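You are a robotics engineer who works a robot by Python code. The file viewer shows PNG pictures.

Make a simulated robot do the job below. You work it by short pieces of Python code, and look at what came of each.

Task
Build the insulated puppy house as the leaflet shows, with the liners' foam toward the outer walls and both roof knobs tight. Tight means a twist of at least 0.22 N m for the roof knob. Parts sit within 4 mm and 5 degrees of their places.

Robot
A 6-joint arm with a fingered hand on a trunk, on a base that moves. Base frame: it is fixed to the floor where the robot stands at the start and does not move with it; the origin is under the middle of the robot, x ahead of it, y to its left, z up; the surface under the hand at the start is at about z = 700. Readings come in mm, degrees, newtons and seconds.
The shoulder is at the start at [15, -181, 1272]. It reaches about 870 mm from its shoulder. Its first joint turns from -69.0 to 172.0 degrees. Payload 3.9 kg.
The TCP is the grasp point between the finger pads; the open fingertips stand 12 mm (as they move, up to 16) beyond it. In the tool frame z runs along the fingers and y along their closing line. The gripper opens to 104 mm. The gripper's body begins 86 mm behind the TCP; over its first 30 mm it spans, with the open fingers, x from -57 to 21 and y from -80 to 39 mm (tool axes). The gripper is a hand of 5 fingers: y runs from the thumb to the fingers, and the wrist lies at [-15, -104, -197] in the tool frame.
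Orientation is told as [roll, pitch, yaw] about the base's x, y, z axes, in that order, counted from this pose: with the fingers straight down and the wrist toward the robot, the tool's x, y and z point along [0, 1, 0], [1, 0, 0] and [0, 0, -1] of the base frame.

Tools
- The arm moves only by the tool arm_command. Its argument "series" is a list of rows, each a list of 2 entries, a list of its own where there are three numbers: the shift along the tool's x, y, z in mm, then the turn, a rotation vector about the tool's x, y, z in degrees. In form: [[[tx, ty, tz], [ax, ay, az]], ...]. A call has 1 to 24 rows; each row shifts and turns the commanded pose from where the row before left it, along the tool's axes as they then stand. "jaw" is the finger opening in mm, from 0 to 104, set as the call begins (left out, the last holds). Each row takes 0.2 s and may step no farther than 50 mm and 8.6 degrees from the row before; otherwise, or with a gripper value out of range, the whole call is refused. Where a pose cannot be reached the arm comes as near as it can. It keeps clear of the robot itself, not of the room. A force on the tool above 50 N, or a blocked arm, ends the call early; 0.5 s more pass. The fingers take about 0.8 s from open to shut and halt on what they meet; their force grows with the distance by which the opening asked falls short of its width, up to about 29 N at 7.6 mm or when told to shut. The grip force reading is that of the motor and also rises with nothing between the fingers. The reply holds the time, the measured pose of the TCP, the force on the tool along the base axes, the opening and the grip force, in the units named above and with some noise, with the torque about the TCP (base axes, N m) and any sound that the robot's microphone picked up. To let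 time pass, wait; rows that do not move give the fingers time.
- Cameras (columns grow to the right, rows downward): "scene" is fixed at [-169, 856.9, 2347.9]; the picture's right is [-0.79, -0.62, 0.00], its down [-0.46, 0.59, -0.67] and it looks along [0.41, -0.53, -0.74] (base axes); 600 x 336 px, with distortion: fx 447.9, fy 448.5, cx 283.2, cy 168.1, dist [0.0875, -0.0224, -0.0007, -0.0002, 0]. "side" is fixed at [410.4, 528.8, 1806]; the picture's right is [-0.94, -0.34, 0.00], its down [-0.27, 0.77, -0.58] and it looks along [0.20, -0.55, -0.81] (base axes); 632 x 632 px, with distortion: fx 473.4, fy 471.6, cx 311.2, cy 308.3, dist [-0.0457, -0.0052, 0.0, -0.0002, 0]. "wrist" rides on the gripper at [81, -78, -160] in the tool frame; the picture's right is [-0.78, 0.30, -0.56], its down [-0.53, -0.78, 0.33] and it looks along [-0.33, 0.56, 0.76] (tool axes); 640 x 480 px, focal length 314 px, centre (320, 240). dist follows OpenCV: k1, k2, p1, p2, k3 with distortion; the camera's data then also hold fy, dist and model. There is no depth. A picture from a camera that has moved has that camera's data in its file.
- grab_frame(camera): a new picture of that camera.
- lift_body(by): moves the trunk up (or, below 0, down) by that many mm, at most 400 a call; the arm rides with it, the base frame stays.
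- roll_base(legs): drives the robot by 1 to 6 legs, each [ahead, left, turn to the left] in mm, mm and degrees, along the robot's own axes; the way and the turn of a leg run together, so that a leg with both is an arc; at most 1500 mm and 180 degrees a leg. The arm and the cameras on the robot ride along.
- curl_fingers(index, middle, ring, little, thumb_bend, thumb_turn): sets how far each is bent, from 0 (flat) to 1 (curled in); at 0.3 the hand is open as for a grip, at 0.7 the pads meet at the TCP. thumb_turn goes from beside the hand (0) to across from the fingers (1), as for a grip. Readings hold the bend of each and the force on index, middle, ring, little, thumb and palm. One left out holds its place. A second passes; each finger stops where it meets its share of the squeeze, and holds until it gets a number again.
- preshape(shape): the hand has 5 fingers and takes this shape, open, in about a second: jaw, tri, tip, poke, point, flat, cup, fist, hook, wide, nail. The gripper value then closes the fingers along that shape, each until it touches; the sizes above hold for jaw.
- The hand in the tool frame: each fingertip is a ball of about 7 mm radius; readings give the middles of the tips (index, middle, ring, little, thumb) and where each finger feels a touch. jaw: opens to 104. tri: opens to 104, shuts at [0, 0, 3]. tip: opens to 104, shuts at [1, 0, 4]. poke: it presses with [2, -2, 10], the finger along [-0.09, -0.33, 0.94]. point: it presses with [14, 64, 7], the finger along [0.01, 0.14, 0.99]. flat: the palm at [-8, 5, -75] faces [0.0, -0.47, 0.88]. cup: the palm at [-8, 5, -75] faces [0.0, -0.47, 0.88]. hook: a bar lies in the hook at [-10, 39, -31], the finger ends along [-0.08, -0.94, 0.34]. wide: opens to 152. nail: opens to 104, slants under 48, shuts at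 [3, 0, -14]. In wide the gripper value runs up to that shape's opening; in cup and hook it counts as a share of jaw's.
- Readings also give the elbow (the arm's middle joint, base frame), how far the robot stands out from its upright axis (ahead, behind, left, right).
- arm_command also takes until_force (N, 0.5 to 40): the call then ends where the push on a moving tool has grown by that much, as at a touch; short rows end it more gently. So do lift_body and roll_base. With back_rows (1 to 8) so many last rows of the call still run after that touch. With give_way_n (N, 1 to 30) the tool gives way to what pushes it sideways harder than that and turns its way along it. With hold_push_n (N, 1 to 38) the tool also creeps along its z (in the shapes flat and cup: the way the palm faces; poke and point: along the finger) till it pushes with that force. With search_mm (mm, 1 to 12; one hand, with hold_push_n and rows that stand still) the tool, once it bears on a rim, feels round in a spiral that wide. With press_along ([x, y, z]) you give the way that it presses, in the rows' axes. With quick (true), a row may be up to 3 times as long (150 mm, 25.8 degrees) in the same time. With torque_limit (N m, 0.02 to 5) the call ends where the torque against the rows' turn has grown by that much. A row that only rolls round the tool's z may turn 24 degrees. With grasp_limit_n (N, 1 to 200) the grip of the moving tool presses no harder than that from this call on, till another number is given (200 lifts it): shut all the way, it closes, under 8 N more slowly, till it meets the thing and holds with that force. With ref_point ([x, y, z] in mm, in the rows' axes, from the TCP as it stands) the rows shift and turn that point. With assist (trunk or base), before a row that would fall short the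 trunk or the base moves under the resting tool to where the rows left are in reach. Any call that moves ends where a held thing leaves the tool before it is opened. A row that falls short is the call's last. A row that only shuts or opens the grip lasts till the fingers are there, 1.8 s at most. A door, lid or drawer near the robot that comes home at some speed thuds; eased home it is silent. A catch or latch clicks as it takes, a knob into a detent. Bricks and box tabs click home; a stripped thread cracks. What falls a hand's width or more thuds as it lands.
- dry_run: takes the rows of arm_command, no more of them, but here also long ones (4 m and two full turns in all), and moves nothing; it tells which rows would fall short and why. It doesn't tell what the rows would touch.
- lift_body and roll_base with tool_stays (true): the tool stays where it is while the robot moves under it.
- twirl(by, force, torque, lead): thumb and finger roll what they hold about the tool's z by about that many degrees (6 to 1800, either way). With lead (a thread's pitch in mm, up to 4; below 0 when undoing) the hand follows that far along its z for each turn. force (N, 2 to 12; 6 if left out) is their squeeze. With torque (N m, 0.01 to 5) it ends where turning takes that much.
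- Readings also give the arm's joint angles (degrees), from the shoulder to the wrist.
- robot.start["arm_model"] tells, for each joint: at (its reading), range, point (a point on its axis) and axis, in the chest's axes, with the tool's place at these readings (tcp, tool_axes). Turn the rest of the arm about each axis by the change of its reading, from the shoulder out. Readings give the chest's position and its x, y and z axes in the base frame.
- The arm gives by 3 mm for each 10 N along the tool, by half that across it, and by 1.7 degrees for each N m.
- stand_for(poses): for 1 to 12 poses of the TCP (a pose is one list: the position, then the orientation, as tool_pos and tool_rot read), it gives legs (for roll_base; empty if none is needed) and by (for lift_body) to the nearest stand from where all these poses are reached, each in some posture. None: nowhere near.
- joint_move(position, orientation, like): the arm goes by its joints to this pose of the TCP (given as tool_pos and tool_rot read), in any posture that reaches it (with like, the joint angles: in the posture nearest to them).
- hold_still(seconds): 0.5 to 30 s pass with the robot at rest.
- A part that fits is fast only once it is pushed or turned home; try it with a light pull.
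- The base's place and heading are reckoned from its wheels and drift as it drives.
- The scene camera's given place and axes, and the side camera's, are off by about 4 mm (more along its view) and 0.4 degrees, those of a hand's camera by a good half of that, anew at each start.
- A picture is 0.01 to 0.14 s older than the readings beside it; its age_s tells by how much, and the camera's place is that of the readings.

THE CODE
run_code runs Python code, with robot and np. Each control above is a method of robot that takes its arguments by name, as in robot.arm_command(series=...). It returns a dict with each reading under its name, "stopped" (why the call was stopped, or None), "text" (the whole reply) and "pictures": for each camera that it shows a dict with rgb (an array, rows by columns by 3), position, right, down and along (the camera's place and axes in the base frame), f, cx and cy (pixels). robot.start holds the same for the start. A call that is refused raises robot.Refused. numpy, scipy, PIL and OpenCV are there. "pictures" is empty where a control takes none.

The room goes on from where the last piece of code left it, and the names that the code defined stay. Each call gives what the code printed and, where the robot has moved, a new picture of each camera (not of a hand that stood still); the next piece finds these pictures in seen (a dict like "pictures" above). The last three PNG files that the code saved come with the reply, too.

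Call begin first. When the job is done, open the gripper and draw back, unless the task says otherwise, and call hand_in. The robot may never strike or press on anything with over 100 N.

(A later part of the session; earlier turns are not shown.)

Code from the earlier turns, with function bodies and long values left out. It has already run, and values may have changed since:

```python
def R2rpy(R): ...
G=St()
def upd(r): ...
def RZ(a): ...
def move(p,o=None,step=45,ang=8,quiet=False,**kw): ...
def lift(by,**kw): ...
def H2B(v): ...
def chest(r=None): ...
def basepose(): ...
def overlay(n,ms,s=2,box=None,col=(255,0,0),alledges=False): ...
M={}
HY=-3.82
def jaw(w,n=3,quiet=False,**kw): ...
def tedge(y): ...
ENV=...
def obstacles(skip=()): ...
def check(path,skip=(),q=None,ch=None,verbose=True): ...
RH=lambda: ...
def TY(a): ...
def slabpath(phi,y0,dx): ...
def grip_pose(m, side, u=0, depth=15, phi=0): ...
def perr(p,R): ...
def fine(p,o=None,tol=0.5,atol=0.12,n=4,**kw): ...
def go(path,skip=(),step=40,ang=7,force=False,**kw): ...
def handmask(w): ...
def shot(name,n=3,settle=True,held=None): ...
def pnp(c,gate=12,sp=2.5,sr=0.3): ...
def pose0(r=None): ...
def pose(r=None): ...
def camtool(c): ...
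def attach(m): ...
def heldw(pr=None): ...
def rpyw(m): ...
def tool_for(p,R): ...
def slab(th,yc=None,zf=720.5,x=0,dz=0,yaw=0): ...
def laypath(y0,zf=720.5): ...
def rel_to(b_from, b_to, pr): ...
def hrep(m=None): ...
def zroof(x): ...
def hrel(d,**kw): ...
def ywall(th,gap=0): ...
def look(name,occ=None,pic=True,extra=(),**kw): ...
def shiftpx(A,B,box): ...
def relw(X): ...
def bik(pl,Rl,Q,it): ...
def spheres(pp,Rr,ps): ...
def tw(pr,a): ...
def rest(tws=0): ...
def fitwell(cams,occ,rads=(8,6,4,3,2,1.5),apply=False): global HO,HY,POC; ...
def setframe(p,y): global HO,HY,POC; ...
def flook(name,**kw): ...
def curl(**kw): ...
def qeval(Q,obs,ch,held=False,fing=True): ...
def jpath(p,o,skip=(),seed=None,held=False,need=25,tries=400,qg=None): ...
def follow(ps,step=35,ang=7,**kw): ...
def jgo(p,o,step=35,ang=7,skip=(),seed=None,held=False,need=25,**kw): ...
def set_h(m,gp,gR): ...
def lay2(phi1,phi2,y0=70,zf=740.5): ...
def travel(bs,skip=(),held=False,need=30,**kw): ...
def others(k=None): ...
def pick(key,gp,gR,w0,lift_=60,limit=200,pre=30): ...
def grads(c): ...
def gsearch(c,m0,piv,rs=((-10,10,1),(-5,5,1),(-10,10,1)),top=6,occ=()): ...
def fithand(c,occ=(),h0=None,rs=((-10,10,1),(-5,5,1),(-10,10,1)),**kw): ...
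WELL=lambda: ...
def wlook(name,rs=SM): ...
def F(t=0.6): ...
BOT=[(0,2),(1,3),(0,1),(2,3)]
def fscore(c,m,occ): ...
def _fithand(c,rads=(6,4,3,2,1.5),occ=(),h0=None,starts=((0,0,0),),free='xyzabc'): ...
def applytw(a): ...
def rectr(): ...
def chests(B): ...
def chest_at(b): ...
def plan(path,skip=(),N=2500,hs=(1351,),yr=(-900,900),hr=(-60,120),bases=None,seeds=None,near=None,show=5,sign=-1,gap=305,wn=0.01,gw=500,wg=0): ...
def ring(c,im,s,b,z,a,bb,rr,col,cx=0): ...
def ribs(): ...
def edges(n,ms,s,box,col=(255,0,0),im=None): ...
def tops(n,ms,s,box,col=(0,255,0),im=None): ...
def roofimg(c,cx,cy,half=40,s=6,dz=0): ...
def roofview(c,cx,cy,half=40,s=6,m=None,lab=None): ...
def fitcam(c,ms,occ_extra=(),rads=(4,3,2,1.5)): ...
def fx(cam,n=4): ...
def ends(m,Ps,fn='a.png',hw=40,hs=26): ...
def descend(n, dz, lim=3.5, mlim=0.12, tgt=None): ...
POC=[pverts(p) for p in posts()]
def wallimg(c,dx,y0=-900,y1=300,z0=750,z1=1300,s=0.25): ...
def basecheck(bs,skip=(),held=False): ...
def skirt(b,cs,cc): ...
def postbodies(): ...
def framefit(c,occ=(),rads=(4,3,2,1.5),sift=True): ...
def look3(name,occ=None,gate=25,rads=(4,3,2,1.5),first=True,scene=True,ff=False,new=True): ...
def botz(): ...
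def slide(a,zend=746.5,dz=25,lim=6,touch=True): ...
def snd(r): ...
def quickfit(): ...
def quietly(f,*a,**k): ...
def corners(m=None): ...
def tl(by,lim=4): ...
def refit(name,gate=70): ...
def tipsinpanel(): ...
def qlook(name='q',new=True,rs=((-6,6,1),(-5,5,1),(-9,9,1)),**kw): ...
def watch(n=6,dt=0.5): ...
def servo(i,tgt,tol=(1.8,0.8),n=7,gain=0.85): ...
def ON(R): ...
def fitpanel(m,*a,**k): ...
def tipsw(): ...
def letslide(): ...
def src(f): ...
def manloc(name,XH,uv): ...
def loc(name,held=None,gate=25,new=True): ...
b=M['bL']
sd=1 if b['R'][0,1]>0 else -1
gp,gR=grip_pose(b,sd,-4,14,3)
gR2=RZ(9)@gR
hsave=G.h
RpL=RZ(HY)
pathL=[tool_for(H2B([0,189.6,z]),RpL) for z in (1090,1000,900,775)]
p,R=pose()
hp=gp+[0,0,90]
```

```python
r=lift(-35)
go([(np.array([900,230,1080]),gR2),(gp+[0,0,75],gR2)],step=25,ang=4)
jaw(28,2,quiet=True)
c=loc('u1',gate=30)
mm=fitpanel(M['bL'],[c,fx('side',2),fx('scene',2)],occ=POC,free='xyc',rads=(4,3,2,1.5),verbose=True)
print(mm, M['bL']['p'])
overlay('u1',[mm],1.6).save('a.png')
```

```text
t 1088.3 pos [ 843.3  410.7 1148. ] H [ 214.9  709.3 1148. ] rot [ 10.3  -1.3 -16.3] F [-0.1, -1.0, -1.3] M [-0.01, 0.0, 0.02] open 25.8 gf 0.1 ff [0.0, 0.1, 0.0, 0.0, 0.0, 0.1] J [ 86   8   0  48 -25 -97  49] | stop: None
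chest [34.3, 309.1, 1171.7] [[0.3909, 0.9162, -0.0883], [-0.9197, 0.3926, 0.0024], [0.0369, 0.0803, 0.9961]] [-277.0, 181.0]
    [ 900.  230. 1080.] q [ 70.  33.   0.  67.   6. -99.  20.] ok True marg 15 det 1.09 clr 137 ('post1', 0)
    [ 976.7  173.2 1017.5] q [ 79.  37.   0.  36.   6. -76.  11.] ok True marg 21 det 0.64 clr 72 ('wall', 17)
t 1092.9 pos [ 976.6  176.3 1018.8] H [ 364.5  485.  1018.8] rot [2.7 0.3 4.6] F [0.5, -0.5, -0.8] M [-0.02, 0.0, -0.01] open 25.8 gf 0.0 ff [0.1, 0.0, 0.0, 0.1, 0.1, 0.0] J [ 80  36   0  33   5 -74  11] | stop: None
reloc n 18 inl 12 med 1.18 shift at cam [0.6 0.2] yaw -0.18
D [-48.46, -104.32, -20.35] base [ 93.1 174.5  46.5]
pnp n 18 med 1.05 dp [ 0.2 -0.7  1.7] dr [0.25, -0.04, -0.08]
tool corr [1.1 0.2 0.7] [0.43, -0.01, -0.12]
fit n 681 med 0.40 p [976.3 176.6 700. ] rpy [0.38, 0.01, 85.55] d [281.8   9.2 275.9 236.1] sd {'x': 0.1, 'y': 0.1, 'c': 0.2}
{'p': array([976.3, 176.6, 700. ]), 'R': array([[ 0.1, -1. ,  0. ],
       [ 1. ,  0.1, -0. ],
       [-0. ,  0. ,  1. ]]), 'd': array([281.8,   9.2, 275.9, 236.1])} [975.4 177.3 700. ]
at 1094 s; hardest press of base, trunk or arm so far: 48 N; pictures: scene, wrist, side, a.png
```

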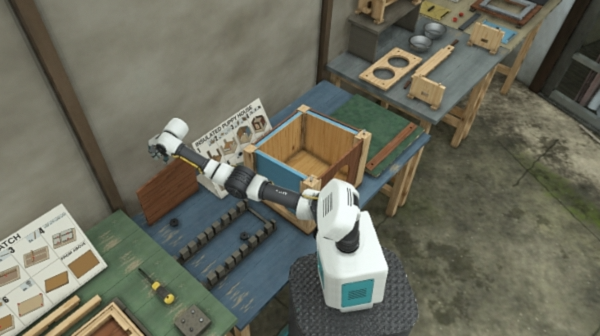

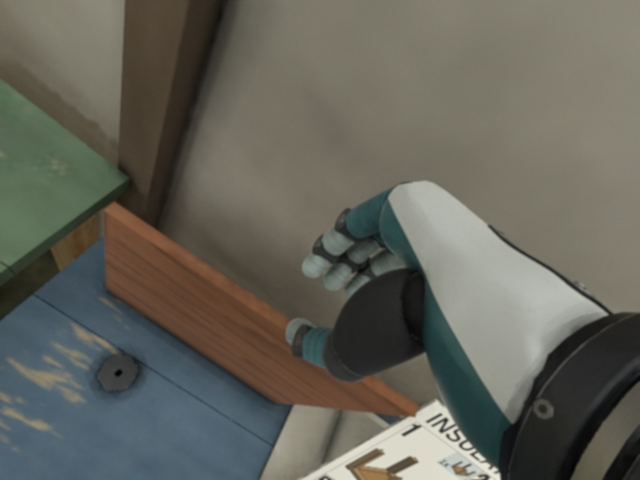

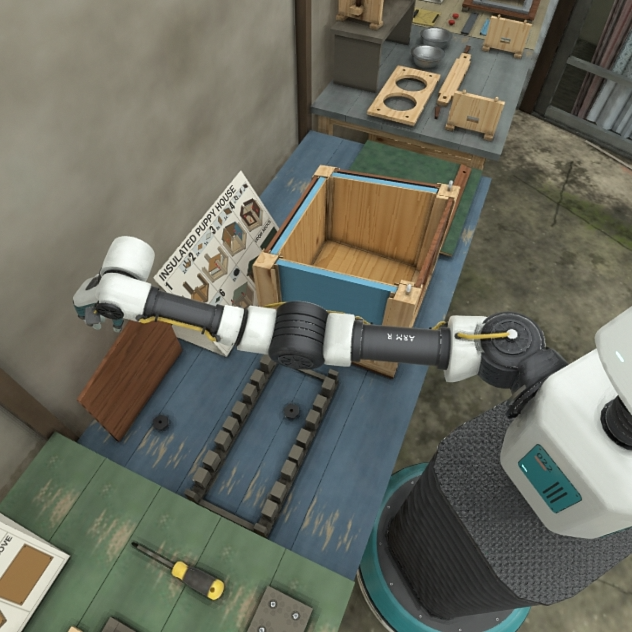

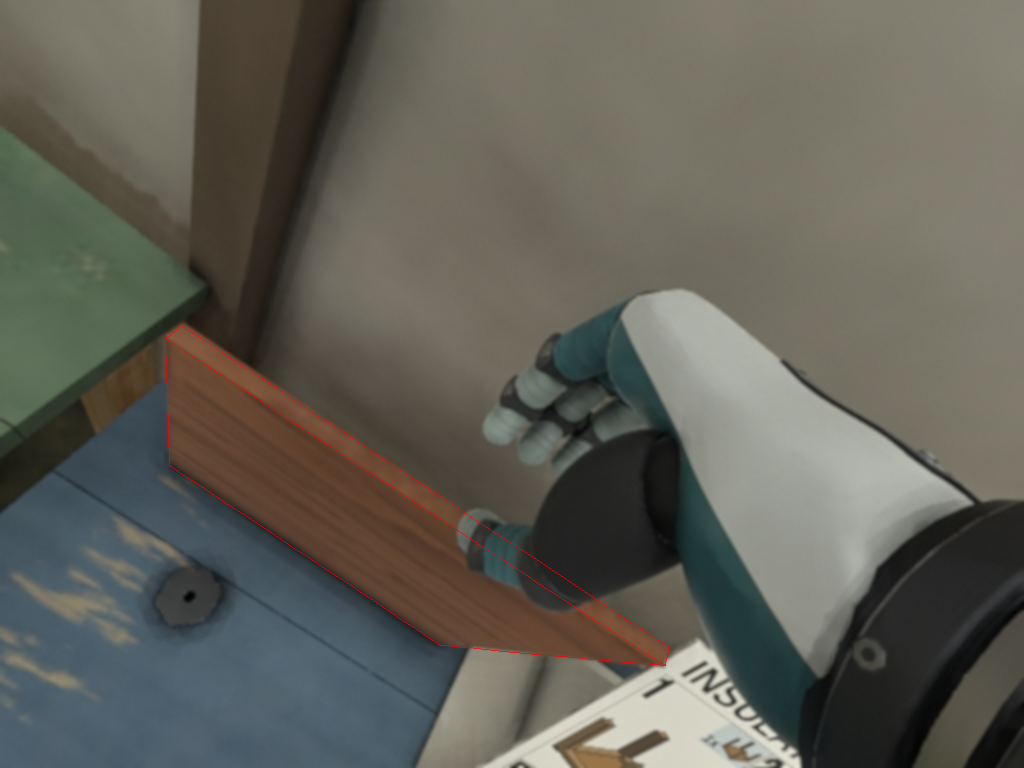

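```python
M['bL']=mm
gp,gR=grip_pose(mm,sd,-4,13,3); gR=RZ(9)@gR; gp=gp+gR[:,1]*1.5
pick('bL',gp,gR,28,limit=14)
p,R=pose()
r=move(p+[0,0,12],R,step=6,quiet=True)
r=upd(robot.hold_still(seconds=0.5));print(r['mean force'],r['moment'],r['finger forces'])
r=tl(50,lim=6)
hLL=M.pop('bL');G.pin0=G.h['R'].T@(-G.h['p']);print(G.pin0)
G.skip=()
m=refit('u2',gate=30)
```

```text
fine err [ 0.3 -1.8 -1.2] [0.05, 0.22, -0.19] F [0.0, -0.3, -0.4]
t 1097.4 pos [979.  171.3 944.3] H [367.3 480.2 944.3] rot [3.3 0.6 4.6] F [0.9, 0.0, -0.1] M [0.0, 0.01, -0.01] open 27.9 gf 0.1 ff [0.0, 0.0, 0.0, 0.0, 0.1, 0.0] J [ 72  37   0  33  10 -68  12] | stop: None
fine err [ 1.5  1.  -0.2] [0.08, -0.17, -0.19] F [-0.5, 0.6, -0.1]
t 1100.6 pos [977.6 171.4 944.2] H [365.8 480.2 944.2] rot [2.9 0.6 4.7] F [0.0, -0.5, 0.4] M [-0.03, 0.0, 0.03] open 3.3 gf 13.9 ff [8.6, 1.7, 3.1, 0.0, 13.3, 0.0] J [ 72  37   0  34   9 -68  12] | stop: None
[[5.4, 7.2, 4.1], [-11.0, 4.9, 2.5], [-28.2, 2.4, 0.5], [-43.3, 3.6, -12.5], [0.9, -14.1, 2.5]]
[0.07, -0.2, -3.96] [0.03, -0.04, -0.01] [9.2, 0.9, 2.9, 0.0, 13.0, 0.1]
trunk 50 z 1004.6 F [-0.3, -0.8, -3.2] 
[ -5.1  -0.1 244.2]
reloc n 11 inl 7 med 1.05 shift at cam [0.7 0. ] yaw 0.15
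pnp n 11 med 1.04 dp [1.2 0.4 3.4] dr [0.31, 0.26, 0.18]
tool corr [0.7 2.  2.2] [0.34, 0.31, 0.04]
scores [35, 102, 102, 37, 102, 101, 38] TCP in panel [ -4.2  -4.  244.5] turn since last [-0.27, -0.48, 3.17]
held: bottom ends [367.2 348.8 760.8] [352.2 630.3 762.7] top ends [ 369.7  347.1 1036.7] [354.3 628.8 998.8] rpy(H) [0.51, -0.38, 93.06]
[ 93.1 174.5  46.5]
at 1106 s; hardest press of base, trunk or arm so far: 48 N; pictures: scene, wrist, side, a.png
```

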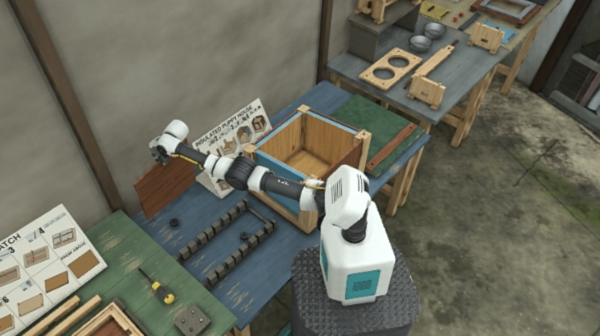

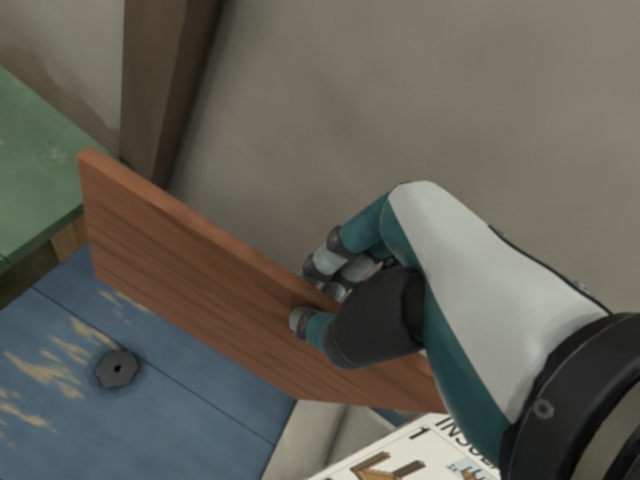

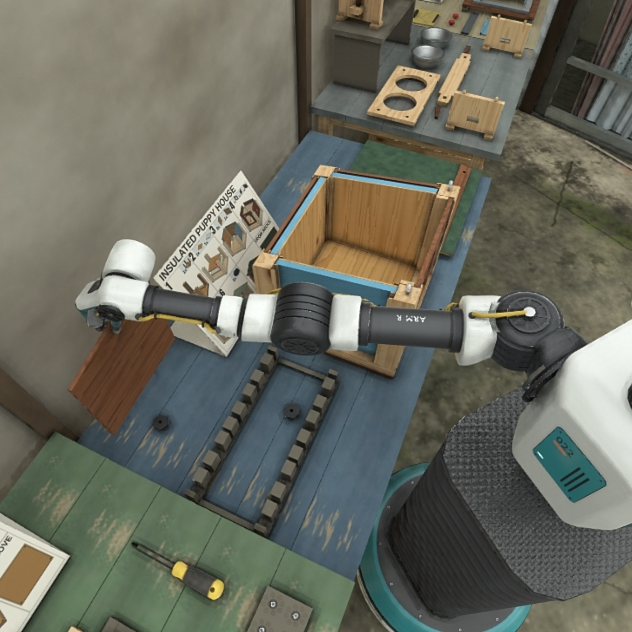

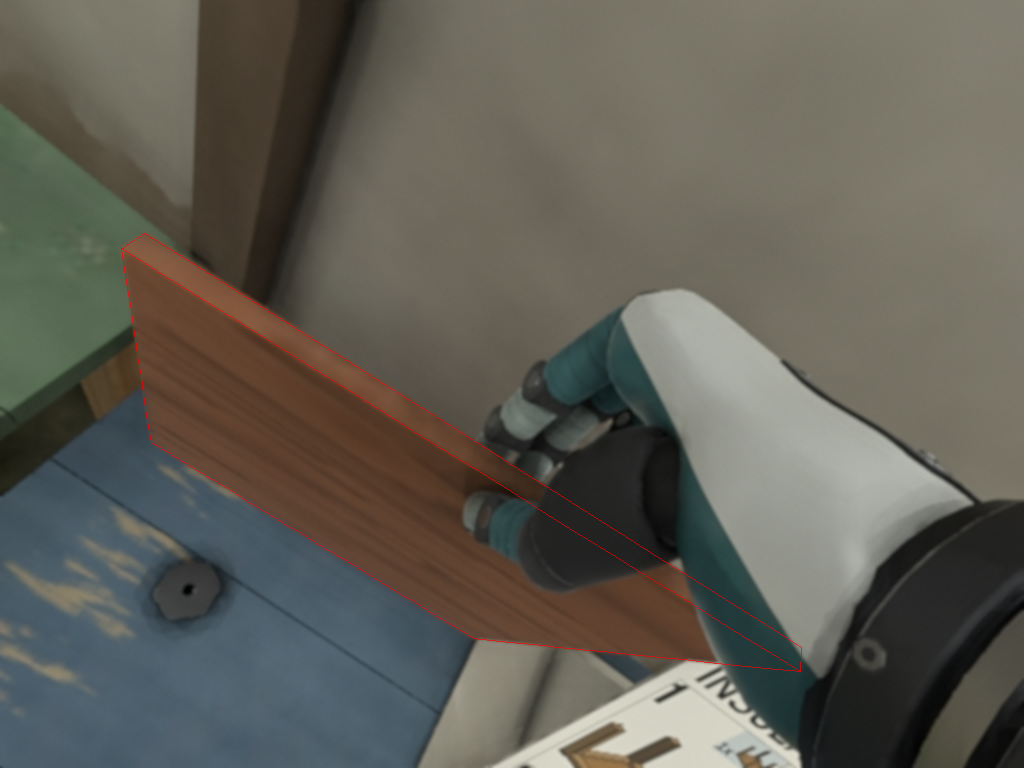

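```python
G.pin0=G.h['R'].T@(-G.h['p'])
print([(o[0] if isinstance(o,tuple) else o) for o in ENV] if not isinstance(ENV,dict) else list(ENV.keys()))
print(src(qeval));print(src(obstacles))
for k in ENV:
    if 'leaf' in str(k): print(k,ENV[k] if isinstance(ENV,dict) else '')
p,R=pose();print(p,chest()[0])
for z,dz in((1351,130),(1351,200),(1351,330)):
    ch=chest_at(np.r_[basepose(),z])
    for dx in(0,-30,-60,-100):
        print(z,dz,dx,check([(p+[dx,0,dz],R)],ch=ch))
```

```text
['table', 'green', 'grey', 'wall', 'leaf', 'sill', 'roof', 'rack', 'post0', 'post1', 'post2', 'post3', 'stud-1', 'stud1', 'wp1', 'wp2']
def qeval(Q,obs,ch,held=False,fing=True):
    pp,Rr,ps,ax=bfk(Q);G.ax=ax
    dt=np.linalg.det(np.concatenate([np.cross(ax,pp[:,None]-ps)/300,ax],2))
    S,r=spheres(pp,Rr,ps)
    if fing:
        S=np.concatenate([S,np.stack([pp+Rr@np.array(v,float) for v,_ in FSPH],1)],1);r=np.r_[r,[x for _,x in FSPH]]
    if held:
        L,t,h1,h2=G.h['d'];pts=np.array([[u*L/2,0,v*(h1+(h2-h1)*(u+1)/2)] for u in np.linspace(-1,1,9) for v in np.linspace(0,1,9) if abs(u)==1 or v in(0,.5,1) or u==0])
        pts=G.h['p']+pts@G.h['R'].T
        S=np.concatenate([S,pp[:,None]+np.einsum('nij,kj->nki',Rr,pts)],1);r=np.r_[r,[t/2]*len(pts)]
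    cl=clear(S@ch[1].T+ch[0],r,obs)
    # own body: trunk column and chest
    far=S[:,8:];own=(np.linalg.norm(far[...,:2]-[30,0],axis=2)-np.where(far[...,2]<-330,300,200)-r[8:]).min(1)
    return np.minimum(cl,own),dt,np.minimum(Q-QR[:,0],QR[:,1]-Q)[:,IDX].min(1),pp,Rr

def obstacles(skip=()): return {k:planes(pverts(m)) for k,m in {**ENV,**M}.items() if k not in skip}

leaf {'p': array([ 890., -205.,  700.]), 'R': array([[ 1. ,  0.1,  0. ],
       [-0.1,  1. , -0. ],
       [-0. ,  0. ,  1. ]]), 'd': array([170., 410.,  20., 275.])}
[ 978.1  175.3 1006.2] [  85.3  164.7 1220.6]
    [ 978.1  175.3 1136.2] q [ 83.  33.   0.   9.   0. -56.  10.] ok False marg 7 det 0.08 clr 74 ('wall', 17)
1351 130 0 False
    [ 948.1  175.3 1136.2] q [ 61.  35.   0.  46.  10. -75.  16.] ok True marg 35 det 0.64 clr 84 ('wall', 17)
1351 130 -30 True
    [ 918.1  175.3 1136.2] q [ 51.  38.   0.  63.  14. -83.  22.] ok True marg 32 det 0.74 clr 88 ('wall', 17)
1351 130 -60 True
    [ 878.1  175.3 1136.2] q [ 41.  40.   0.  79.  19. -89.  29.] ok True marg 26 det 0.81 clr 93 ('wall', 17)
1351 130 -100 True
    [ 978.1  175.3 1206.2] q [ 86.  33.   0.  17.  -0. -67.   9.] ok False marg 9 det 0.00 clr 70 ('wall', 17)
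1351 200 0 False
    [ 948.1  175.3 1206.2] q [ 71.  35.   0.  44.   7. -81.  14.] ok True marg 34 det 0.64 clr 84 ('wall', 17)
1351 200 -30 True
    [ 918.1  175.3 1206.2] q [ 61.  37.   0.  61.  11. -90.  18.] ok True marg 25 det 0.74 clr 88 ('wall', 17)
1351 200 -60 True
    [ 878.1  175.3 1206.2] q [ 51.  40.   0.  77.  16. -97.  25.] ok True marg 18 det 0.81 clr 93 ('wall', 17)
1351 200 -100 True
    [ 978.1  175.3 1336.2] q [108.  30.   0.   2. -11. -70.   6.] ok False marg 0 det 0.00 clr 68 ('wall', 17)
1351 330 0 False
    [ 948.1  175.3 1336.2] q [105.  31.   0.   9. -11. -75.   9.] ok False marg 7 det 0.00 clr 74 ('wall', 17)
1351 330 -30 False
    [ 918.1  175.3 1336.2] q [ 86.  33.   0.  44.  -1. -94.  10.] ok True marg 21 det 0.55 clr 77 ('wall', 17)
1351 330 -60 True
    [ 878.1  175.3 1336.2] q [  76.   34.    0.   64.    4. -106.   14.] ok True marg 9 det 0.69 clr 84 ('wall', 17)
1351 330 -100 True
at 1106 s; hardest press of base, trunk or arm so far: 48 N; pictures: none, as the robot has not moved
```

```python
p,R=pose()
go([(p+[-20,20,30],R),(p+[-70,30,60],R)],step=15)
r=tl(128,lim=6)
p,R=pose()
go([(np.r_[905,205,1337],R)],step=25)
print(botz(),chest()[0])
bs=[(-80,200,47),(-80,450,-14),(60,501,-14)]
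print(basecheck(bs,(),True))
```

```text
[ 958.1  195.3 1036.2] q [ 70.  35.   0.  43.   7. -77.  15.] ok True marg 33 det 0.61 clr 79 ('wall', 17)
    [ 908.1  205.3 1066.2] q [ 60.  36.   0.  67.  11. -92.  21.] ok True marg 23 det 1.00 clr 117 ('wall', 17)
t 1109.2 pos [ 911.5  206.4 1064.3] H [ 297.4  510.4 1064.3] rot [2.7 0.9 4.9] F [-0.3, -0.7, -4.2] M [0.04, -0.06, 0.03] open 2.1 gf 13.5 ff [9.9, 0.7, 3.0, 0.0, 13.4, 0.1] J [ 60  36   0  65  10 -91  21] | stop: None
trunk 128 z 1193.6 F [-0.9, 0.5, -3.9] 
    [ 905.  205. 1337.] q [ 85.  30.   0.  47.  -3. -97.  12.] ok True marg 18 det 0.99 clr 140 ('wall', 17)
t 1119.6 pos [ 905.9  203.9 1338.4] H [ 292.   507.5 1338.4] rot [2.9 1.  4.8] F [0.3, 0.4, -3.2] M [0.02, -0.04, 0.04] open 1.7 gf 13.7 ff [10.7, 0.4, 3.9, 0.1, 15.0, 0.0] J [ 85  30   0  46  -3 -96  12] | stop: None
1093.9735349589148 [  76.9  155.3 1348. ]
basecheck (58, array([-24. , 470.4, -14. ])) body 22
58
at 1120 s; hardest press of base, trunk or arm so far: 48 N; pictures: scene, wrist, side
```

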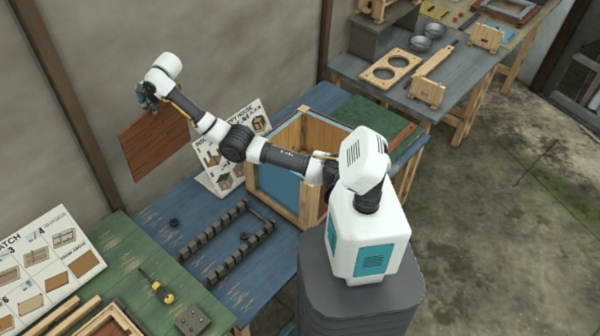

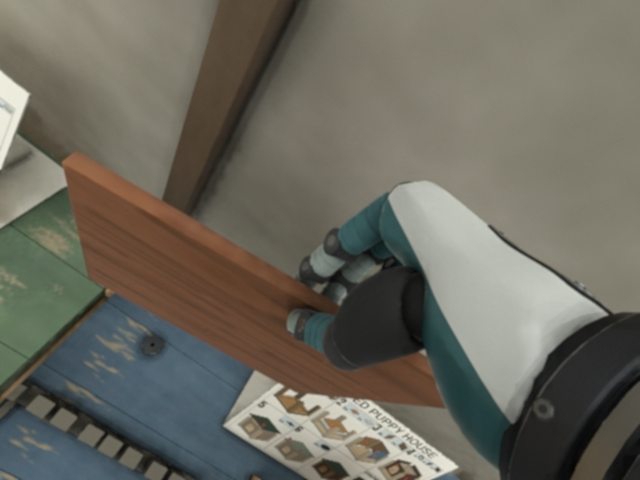

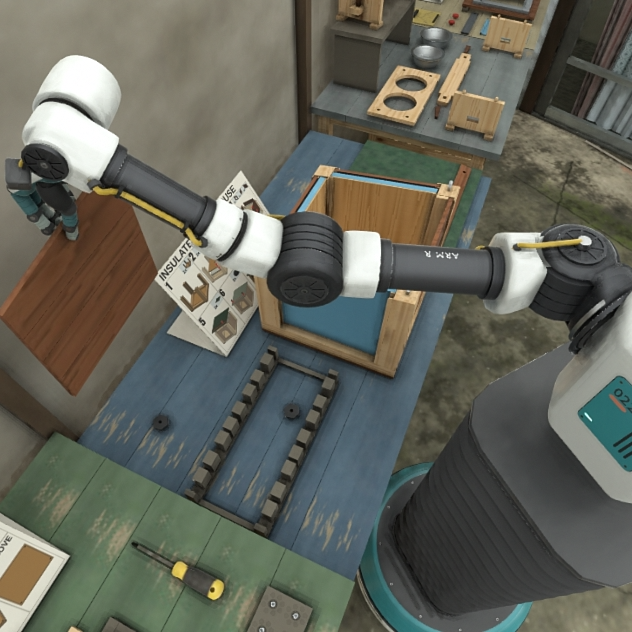

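```python
m=refit('u3',gate=30)
pathL=[tool_for(H2B([0,189.6,z]),RpL) for z in (1090,1000,900,775)]
B=[(x,y,h,1351) for x in (50,60,70) for y in range(440,560,10) for h in range(-24,4,2)]
out=plan(pathL,bases=B,show=6)
```

```text
reloc n 61 inl 58 med 0.35 shift at cam [-0.3  1.4] yaw 0.15
D [-47.81, -105.25, -20.2] base [ 93.1 174.   46.6]
pnp n 67 med 0.38 dp [ 0.8 -1.   0.3] dr [0.07, 0.07, 0.0]
tool corr [ 0.6 -0.4  1.3] [-0.17, 0.03, 0.04]
scores [46, 110, 110, 110, 111, 110, 38] TCP in panel [ -4.8  -5.9 244.2] turn since last [-0.73, -0.6, 2.38]
held: bottom ends [ 298.6  373.  1091.2] [ 272.1  653.6 1093.5] top ends [ 296.3  370.5 1367. ] [ 270.2  651.4 1329.5] rpy(H) [-0.52, -0.47, 95.39]
[ 93.1 174.   46.6]
 base [  70.  550.   -2. 1351.] gap 301 marg 19 det 0.55 clr 32 q0 [ 95.  29.   0.  21. -32. -93.  52.] q1 [ 53.  30.   0.  37. -15. -77.  69.]
 base [  70.  540.   -4. 1351.] gap 301 marg 19 det 0.59 clr 32 q0 [ 95.  26.   0.  22. -32. -94.  53.] q1 [ 54.  26.   0.  37. -17. -77.  69.]
 base [  70.  530.   -6. 1351.] gap 300 marg 18 det 0.61 clr 32 q0 [ 94.  22.   0.  22. -32. -94.  54.] q1 [ 55.  23.   0.  36. -19. -77.  69.]
 base [  50.  540.    2. 1351.] gap 321 marg 19 det 0.52 clr 32 q0 [ 95.  31.   0.  21. -33. -93.  53.] q1 [ 51.  33.   0.  37. -13. -78.  70.]
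 base [  70.  520.   -8. 1351.] gap 299 marg 18 det 0.62 clr 32 q0 [ 94.  19.   0.  22. -32. -95.  55.] q1 [ 56.  20.   0.  35. -21. -77.  70.]
 base [  60.  550.    2. 1351.] gap 311 marg 18 det 0.58 clr 32 q0 [ 94.  33.   0.  23. -31. -94.  51.] q1 [ 50.  34.   0.  39. -11. -78.  70.]
at 1120 s; hardest press of base, trunk or arm so far: 48 N; pictures: scene, wrist, side, a.png
```

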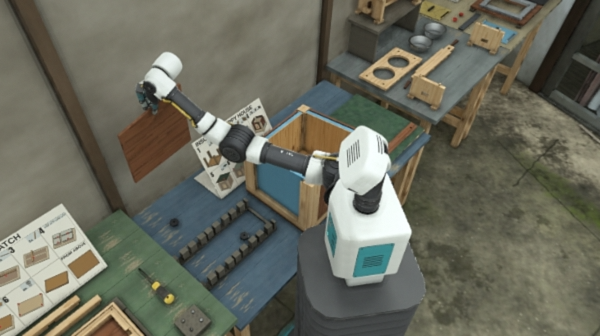

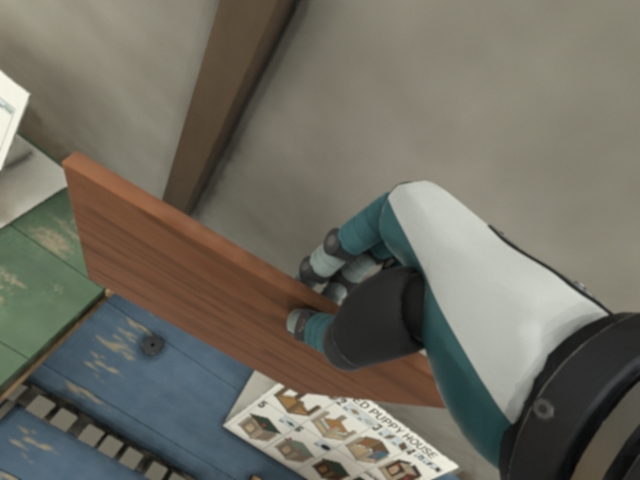

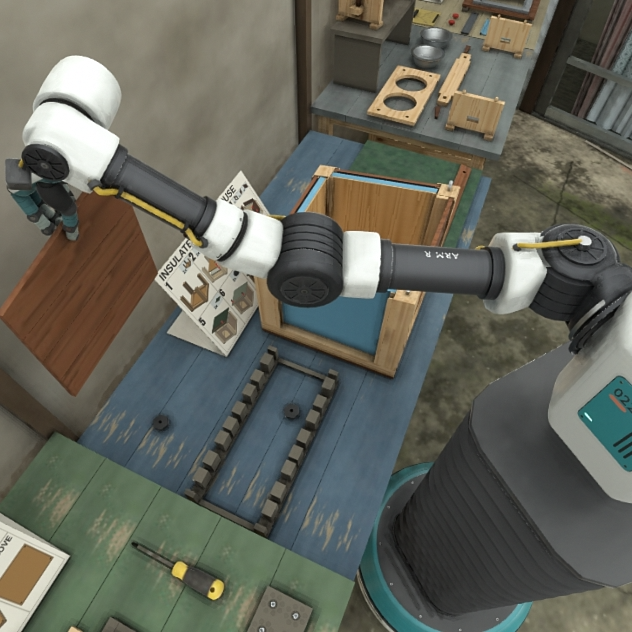

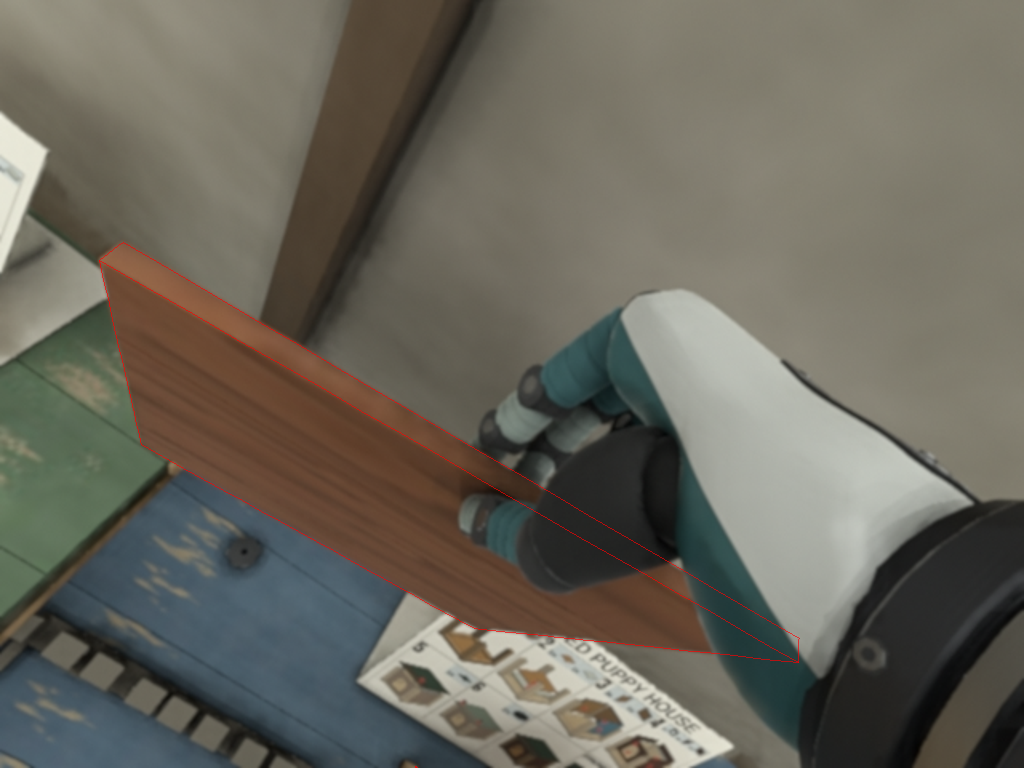

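```python
print(G.r['fingertips'],G.r['finger forces'])
travel([(20,220,8),(0,480,-6),(66,518,-6)],held=True)
print(G.r['fingertips'],G.r['finger forces'])
a=tool_for(H2B([0,189.6,1088]),RpL)
go([a],step=25,ang=5)
m=refit('u4',gate=70)
print(G.r['fingertips'],G.r['finger forces'])
```

```text
[[8.9, 3.7, 3.9], [-10.8, 4.9, 3.4], [-27.3, 1.9, 0.5], [-43.3, 3.6, -12.5], [0.6, -16.0, 2.7]] [10.8, 0.4, 3.8, 0.1, 15.0, 0.0]
basecheck (58, array([  0., 480.,  -6.])) body 15
t 1123.4 pos [ 675.3 -252.6 1335.8] H [  94.5   35.7 1335.8] rot [  2.3   0.5 -32.7] F [0.7, 0.1, -3.9] M [0.02, 0.03, 0.06] open 2.2 gf 14.5 ff [9.8, 1.7, 2.4, 0.1, 13.9, 0.1] J [ 85  30   0  46  -3 -96  12] | stop: None
base [ 17.2 223.8   8.8]
t 1126.7 pos [ 516.1 -146.9 1335.5] H [ -71.8  129.9 1335.5] rot [  2.4   0.6 -47.2] F [0.8, -0.2, -3.8] M [-0.02, -0.01, 0.02] open 2.4 gf 13.9 ff [9.9, 1.8, 2.7, 0.1, 14.3, 0.0] J [ 85  30   0  46  -3 -96  12] | stop: None
base [  1.9 480.5  -5.4]
t 1128.8 pos [ 577.9 -110.9 1336.4] H [ -12.7  170.2 1336.4] rot [  2.4   0.6 -47.6] F [-0.8, 0.0, -3.5] M [-0.01, -0.01, 0.0] open 2.4 gf 13.9 ff [10.0, 1.8, 2.7, 0.0, 14.2, 0.0] J [ 85  30   0  46  -3 -96  12] | stop: None
base [ 65.2 518.3  -6. ]
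[[6.4, 5.9, 4.3], [-10.8, 4.9, 3.4], [-27.1, 2.5, 0.0], [-43.3, 3.6, -12.5], [-0.2, -14.7, 3.4]] [10.0, 1.8, 2.7, 0.0, 14.2, 0.0]
    [ 586.8  -97.9 1332.2] q [ 94.  21.   0.  24. -32. -96.  54.] ok True marg 18 det 0.68 clr 300 ('post1', 2)
t 1131.7 pos [ 589.1  -97.9 1332. ] H [  -2.5  184.  1332. ] rot [  2.    1.1 -90.1] F [-0.2, 0.4, -3.1] M [-0.01, -0.02, -0.01] open 1.8 gf 13.9 ff [11.6, 0.7, 3.3, 0.9, 16.5, 0.0] J [ 96  22   0  18 -33 -93  55] | stop: None
reloc n 99 inl 91 med 0.31 shift at cam [-5.3 -7.3] yaw -0.24
D [-53.42, -109.55, -20.44] base [ 62.2 513.6  -6.2]
pnp n 96 med 0.28 dp [ 3.6  0.7 -0.8] dr [-0.08, 0.23, -0.11]
tool corr [ 3.5 -1.1 -0.8] [-0.1, 0.03, -0.11]
scores [13, 123, 123, 123, 42, 123, 123] TCP in panel [ -6.2  -6.6 244.1] turn since last [-2.11, -2.04, 3.88]
held: bottom ends [-130.2  164.2 1082.7] [ 150.8  183.  1092.2] top ends [-140.2  174.5 1358.2] [ 142.2  191.9 1327.9] rpy(H) [-2.28, -1.93, 3.83]
[ 62.2 513.6  -6.2]
[[12.1, 3.0, 3.2], [-10.8, 4.9, 3.4], [-27.8, 4.2, 0.8], [-41.0, 3.2, -12.4], [1.6, -15.6, 4.4]] [11.5, 0.7, 3.5, 0.5, 16.5, 0.0]
at 1132 s; hardest press of base, trunk or arm so far: 48 N; pictures: scene, wrist, side, a.png
```

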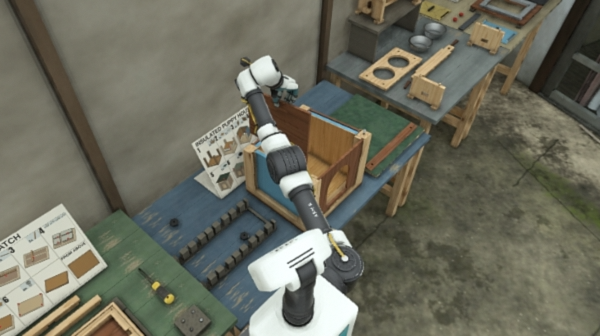

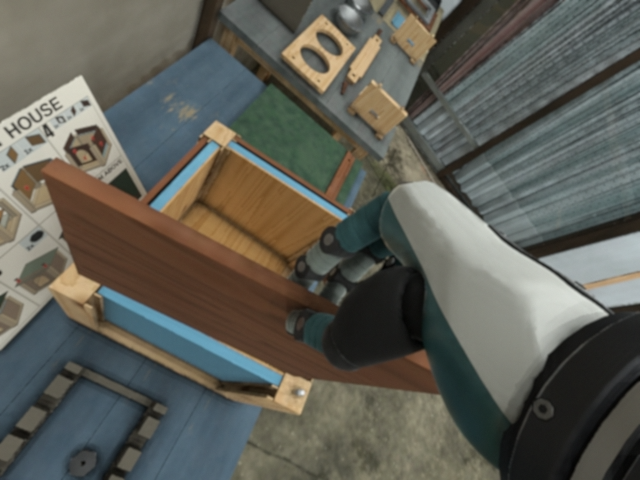

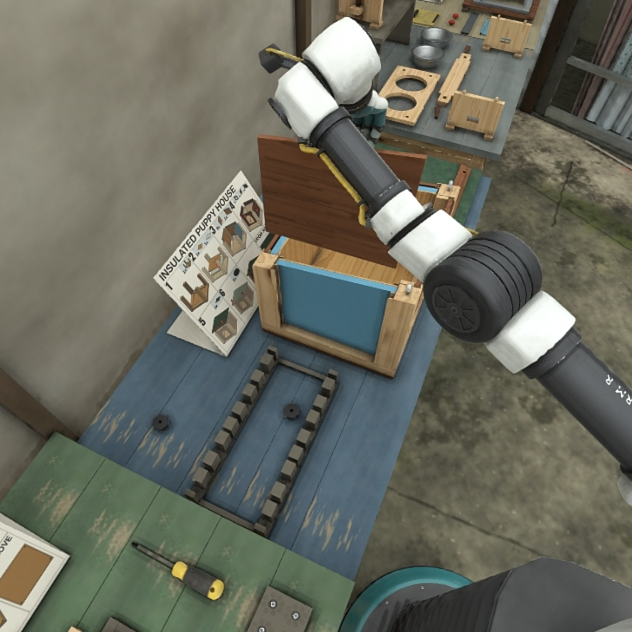

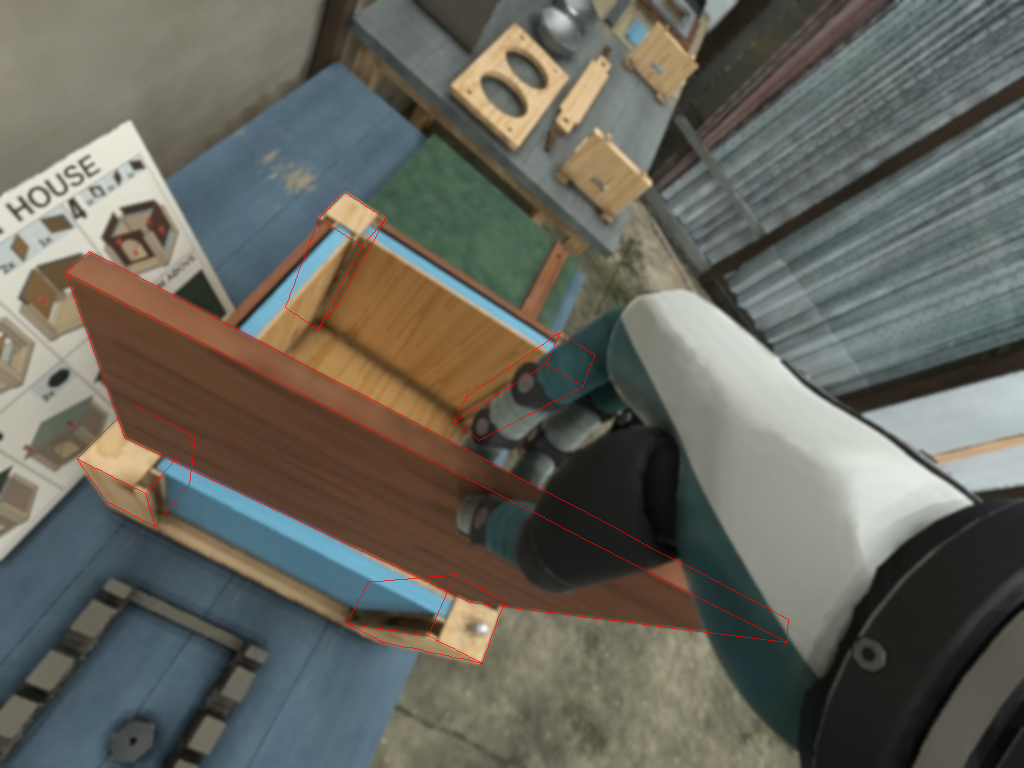

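```python
G.pin0=G.h['R'].T@(-G.h['p'])
a=tool_for(H2B([3,189.6,1050]),RpL)
go([a],step=10,ang=1.5,until_force=4)
watch(6)
print(G.r['fingertips'])
G.skip=BOT
m=qlook()
ends(m,[[-142,189.6,1024],[142,189.6,984]])
```

```text
[ 588.4  -98.8 1294.1] q [ 95.  21.   0.  14. -33. -93.  61.] ok True marg 12 det 0.34 clr 285 ('stud1', 17)
t 1135.0 pos [ 587.5 -100.4 1295.7] H [  -3.9  181.3 1295.7] rot [ -0.1   3.2 -94.3] F [-0.4, 0.0, -3.2] M [-0.05, -0.04, 0.02] open 2.2 gf 14.3 ff [9.8, 1.6, 1.8, 0.1, 13.2, 0.0] J [101  21   0   2 -35 -88  64] | stop: None
1135.5 [6.06, -0.62, -9.27] [10.9, 1.6, 3.1, 0.0, 15.3, 0.0] 2.3 [-0.04, 0.03, -0.01]
1136.0 [3.84, 1.41, -5.95] [11.1, 1.6, 2.9, 0.0, 15.3, 0.0] 2.8 [-0.06, -0.04, -0.01]
1136.5 [3.39, 0.69, -5.91] [11.1, 1.6, 2.9, 0.1, 15.3, 0.0] 2.8 [-0.03, -0.03, 0.05]
1137.0 [3.3, 0.88, -5.91] [10.9, 1.6, 2.9, 0.1, 15.3, 0.1] 2.8 [-0.03, 0.0, 0.05]
1137.5 [3.57, 0.96, -5.94] [11.0, 1.7, 2.9, 0.1, 15.4, 0.0] 2.8 [-0.05, 0.03, 0.01]
1138.0 [2.82, 4.89, -14.06] [10.2, 0.8, 3.0, 0.0, 13.9, 0.1] 2.1 [-0.07, 0.0, 0.0]
[[4.0, 6.8, 4.7], [-10.8, 4.9, 3.4], [-26.6, 1.1, -0.3], [-42.0, 2.7, -12.0], [0.1, -13.7, 2.2]]
  ends [-139.7  209.4 1052. ] [ 141.5  189.9 1051.6] rpy [3.02, 0.07, -3.95] pin [ -3.8  -5.2 243.8] sc 87 F [-0.06, -0.16, -3.65]
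at 1139 s; hardest press of base, trunk or arm so far: 48 N; pictures: scene, wrist, side, a.png
```

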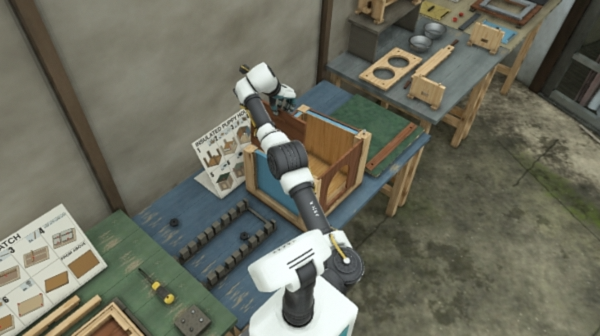

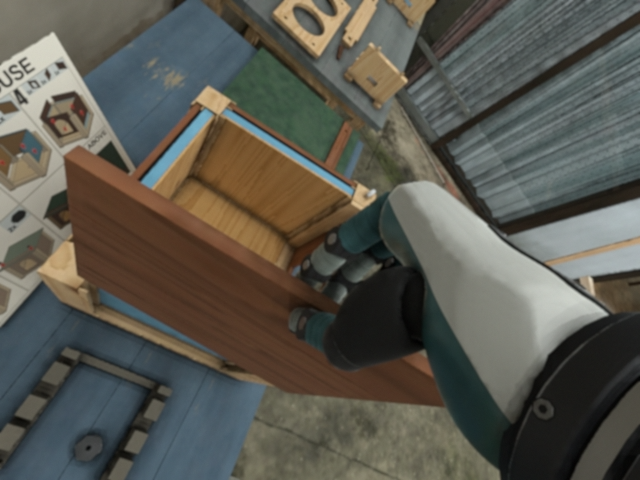

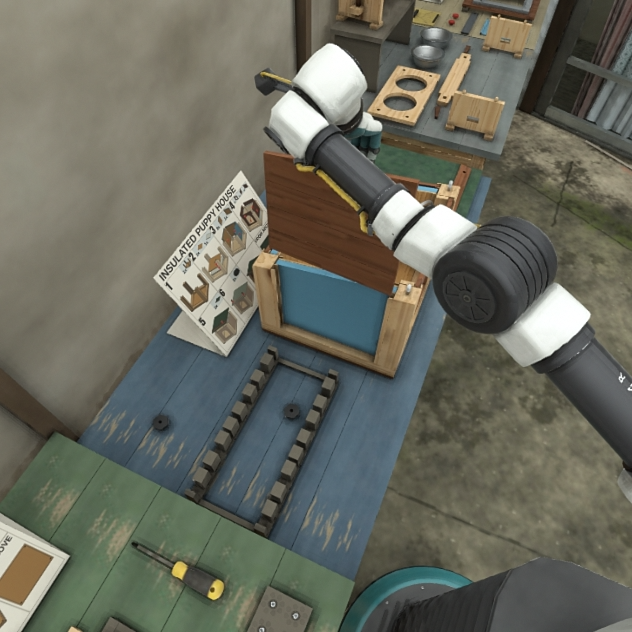

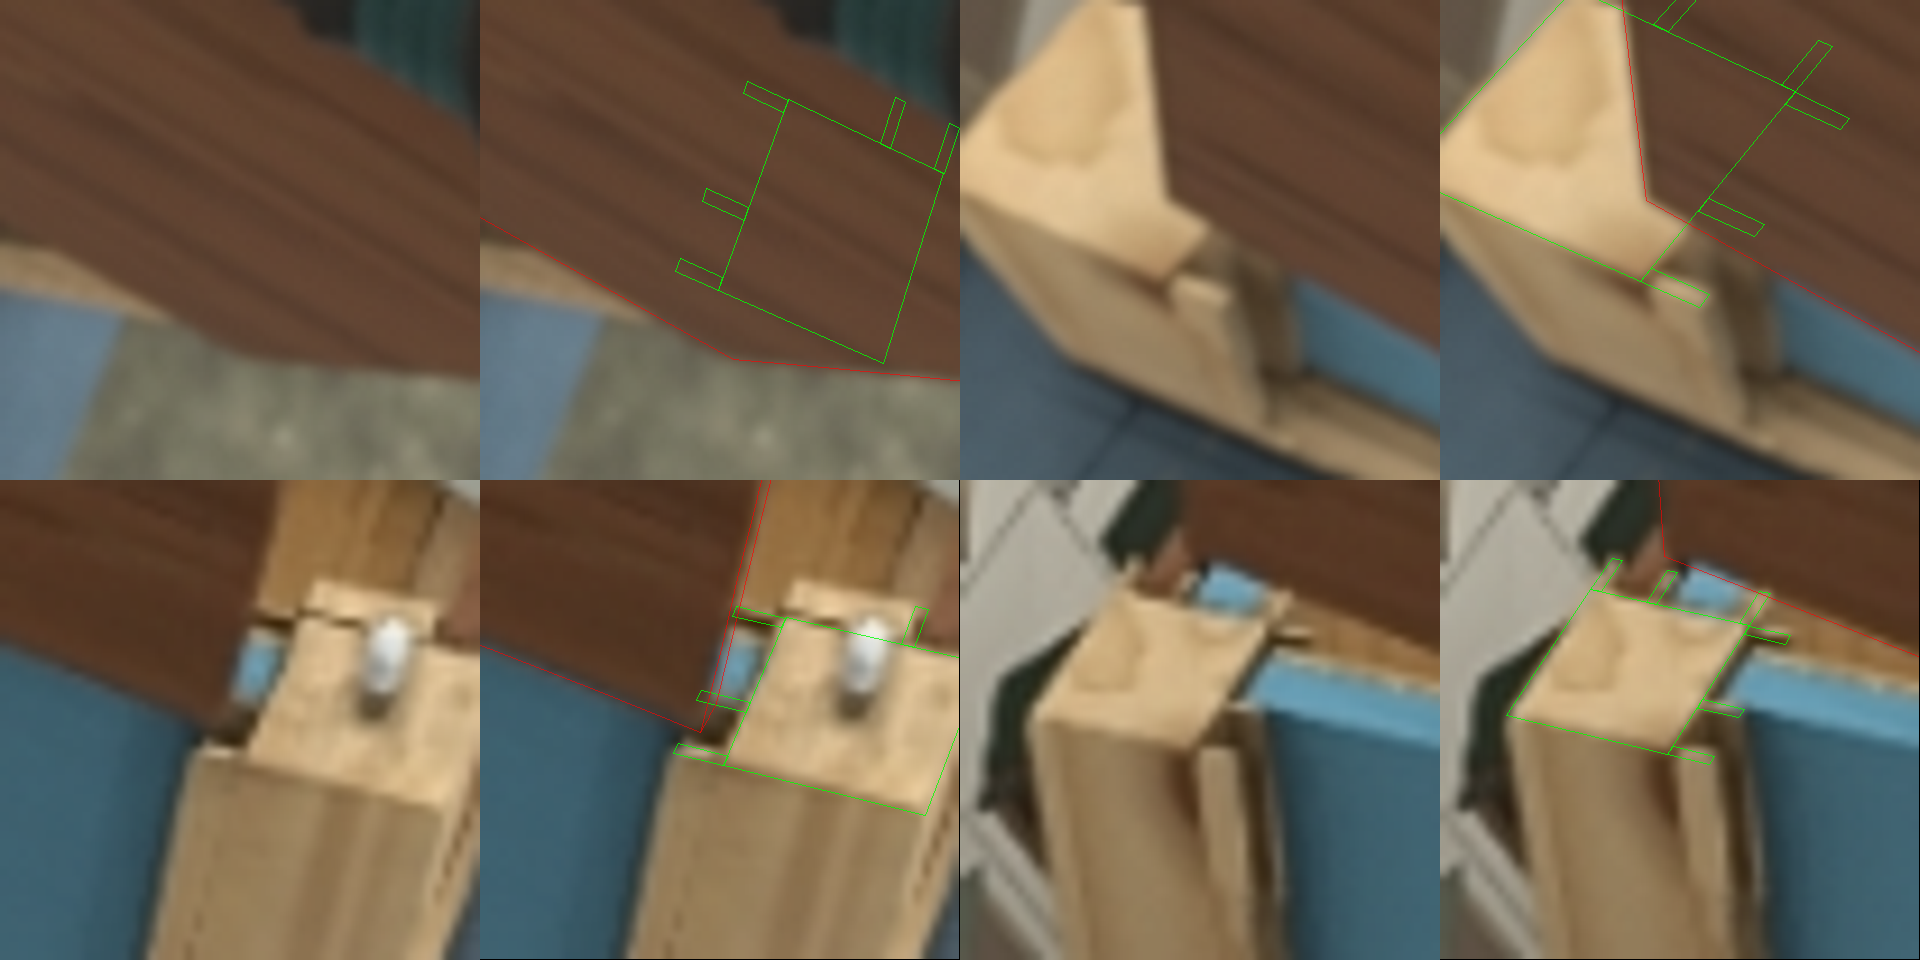

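```python
jaw(0,3,quiet=True,grasp_limit_n=11)
watch(8)
print(G.r['fingertips'])
```

```text
1140.2 [1.34, 1.33, -5.91] [8.2, 0.7, 2.1, 0.0, 11.0, 0.0] 1.2 [-0.05, -0.04, 0.0]
1140.7 [1.35, 1.63, -6.91] [8.0, 0.7, 2.2, 0.0, 10.9, 0.0] 1.2 [-0.03, -0.03, 0.01]
1141.2 [1.39, 1.85, -6.92] [8.0, 0.7, 2.2, 0.0, 10.9, 0.1] 1.2 [-0.06, 0.01, 0.01]
1141.8 [1.56, 2.12, -6.95] [8.2, 0.7, 2.2, 0.1, 10.9, 0.0] 1.2 [-0.01, -0.02, 0.0]
1142.3 [1.68, 2.16, -6.96] [8.1, 0.7, 2.2, 0.0, 10.9, 0.1] 1.2 [-0.05, -0.01, 0.01]
1142.8 [1.76, 2.12, -6.97] [8.1, 0.7, 2.2, 0.0, 10.8, 0.0] 1.2 [-0.02, -0.01, 0.01]
1143.3 [1.8, 2.11, -6.96] [8.1, 0.7, 2.3, 0.0, 10.9, 0.0] 1.2 [-0.04, -0.01, 0.01]
1143.8 [1.76, 2.12, -6.96] [8.1, 0.6, 2.0, 0.0, 10.9, 0.0] 1.2 [-0.04, -0.04, 0.02]
[[6.6, 6.4, 4.1], [-11.3, 5.3, 3.2], [-27.2, 1.9, 1.5], [-42.0, 2.7, -12.0], [0.0, -14.4, 2.7]]
at 1144 s; hardest press of base, trunk or arm so far: 48 N; pictures: scene, wrist, side
```

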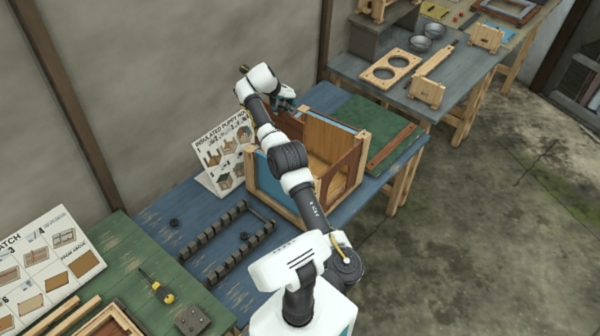

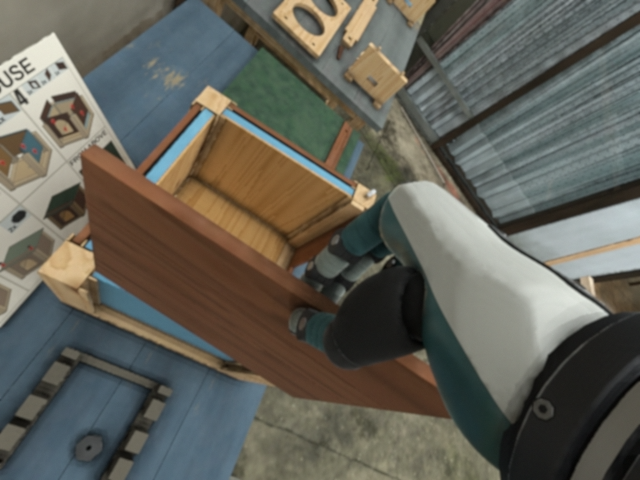

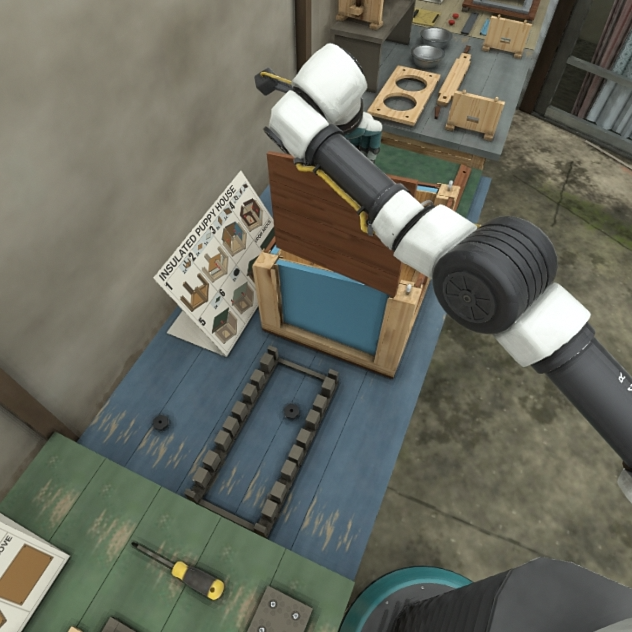

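```python
m=qlook()
a=tool_for(H2B([3,189.6,1046]),RpL)
go([a],step=5,ang=1.0,until_force=4)
m=qlook()
m=qlook()
ends(m,[[-142,189.6,1024],[142,189.6,984]])
```

```text
ends [-148.4  211.2 1056.5] [ 131.2  177.4 1046.1] rpy [1.51, 2.12, -6.9] pin [ -2.4  -5.  244. ] sc 87 F [-0.6, 0.21, -3.69]
    [ 592.3  -97.5 1290. ] q [132.  24.   0.   2. -46. -77.  71.] ok False marg 0 det 0.02 clr 479 ('post1', 1)
Traceback (most recent call last):
  File "code216", line 3, in <module>
    go([a],step=5,ang=1.0,until_force=4)
    ~~^^^^^^^^^^^^^^^^^^^^^^^^^^^^^^^^^^
  File "code35", line 18, in go
    if not check(path,skip) and not force: raise RuntimeError('path check failed')
                                           ^^^^^^^^^^^^^^^^^^^^^^^^^^^^^^^^^^^^^^^
RuntimeError: path check failed
at 1145 s; hardest press of base, trunk or arm so far: 48 N; pictures: scene, wrist, side
```

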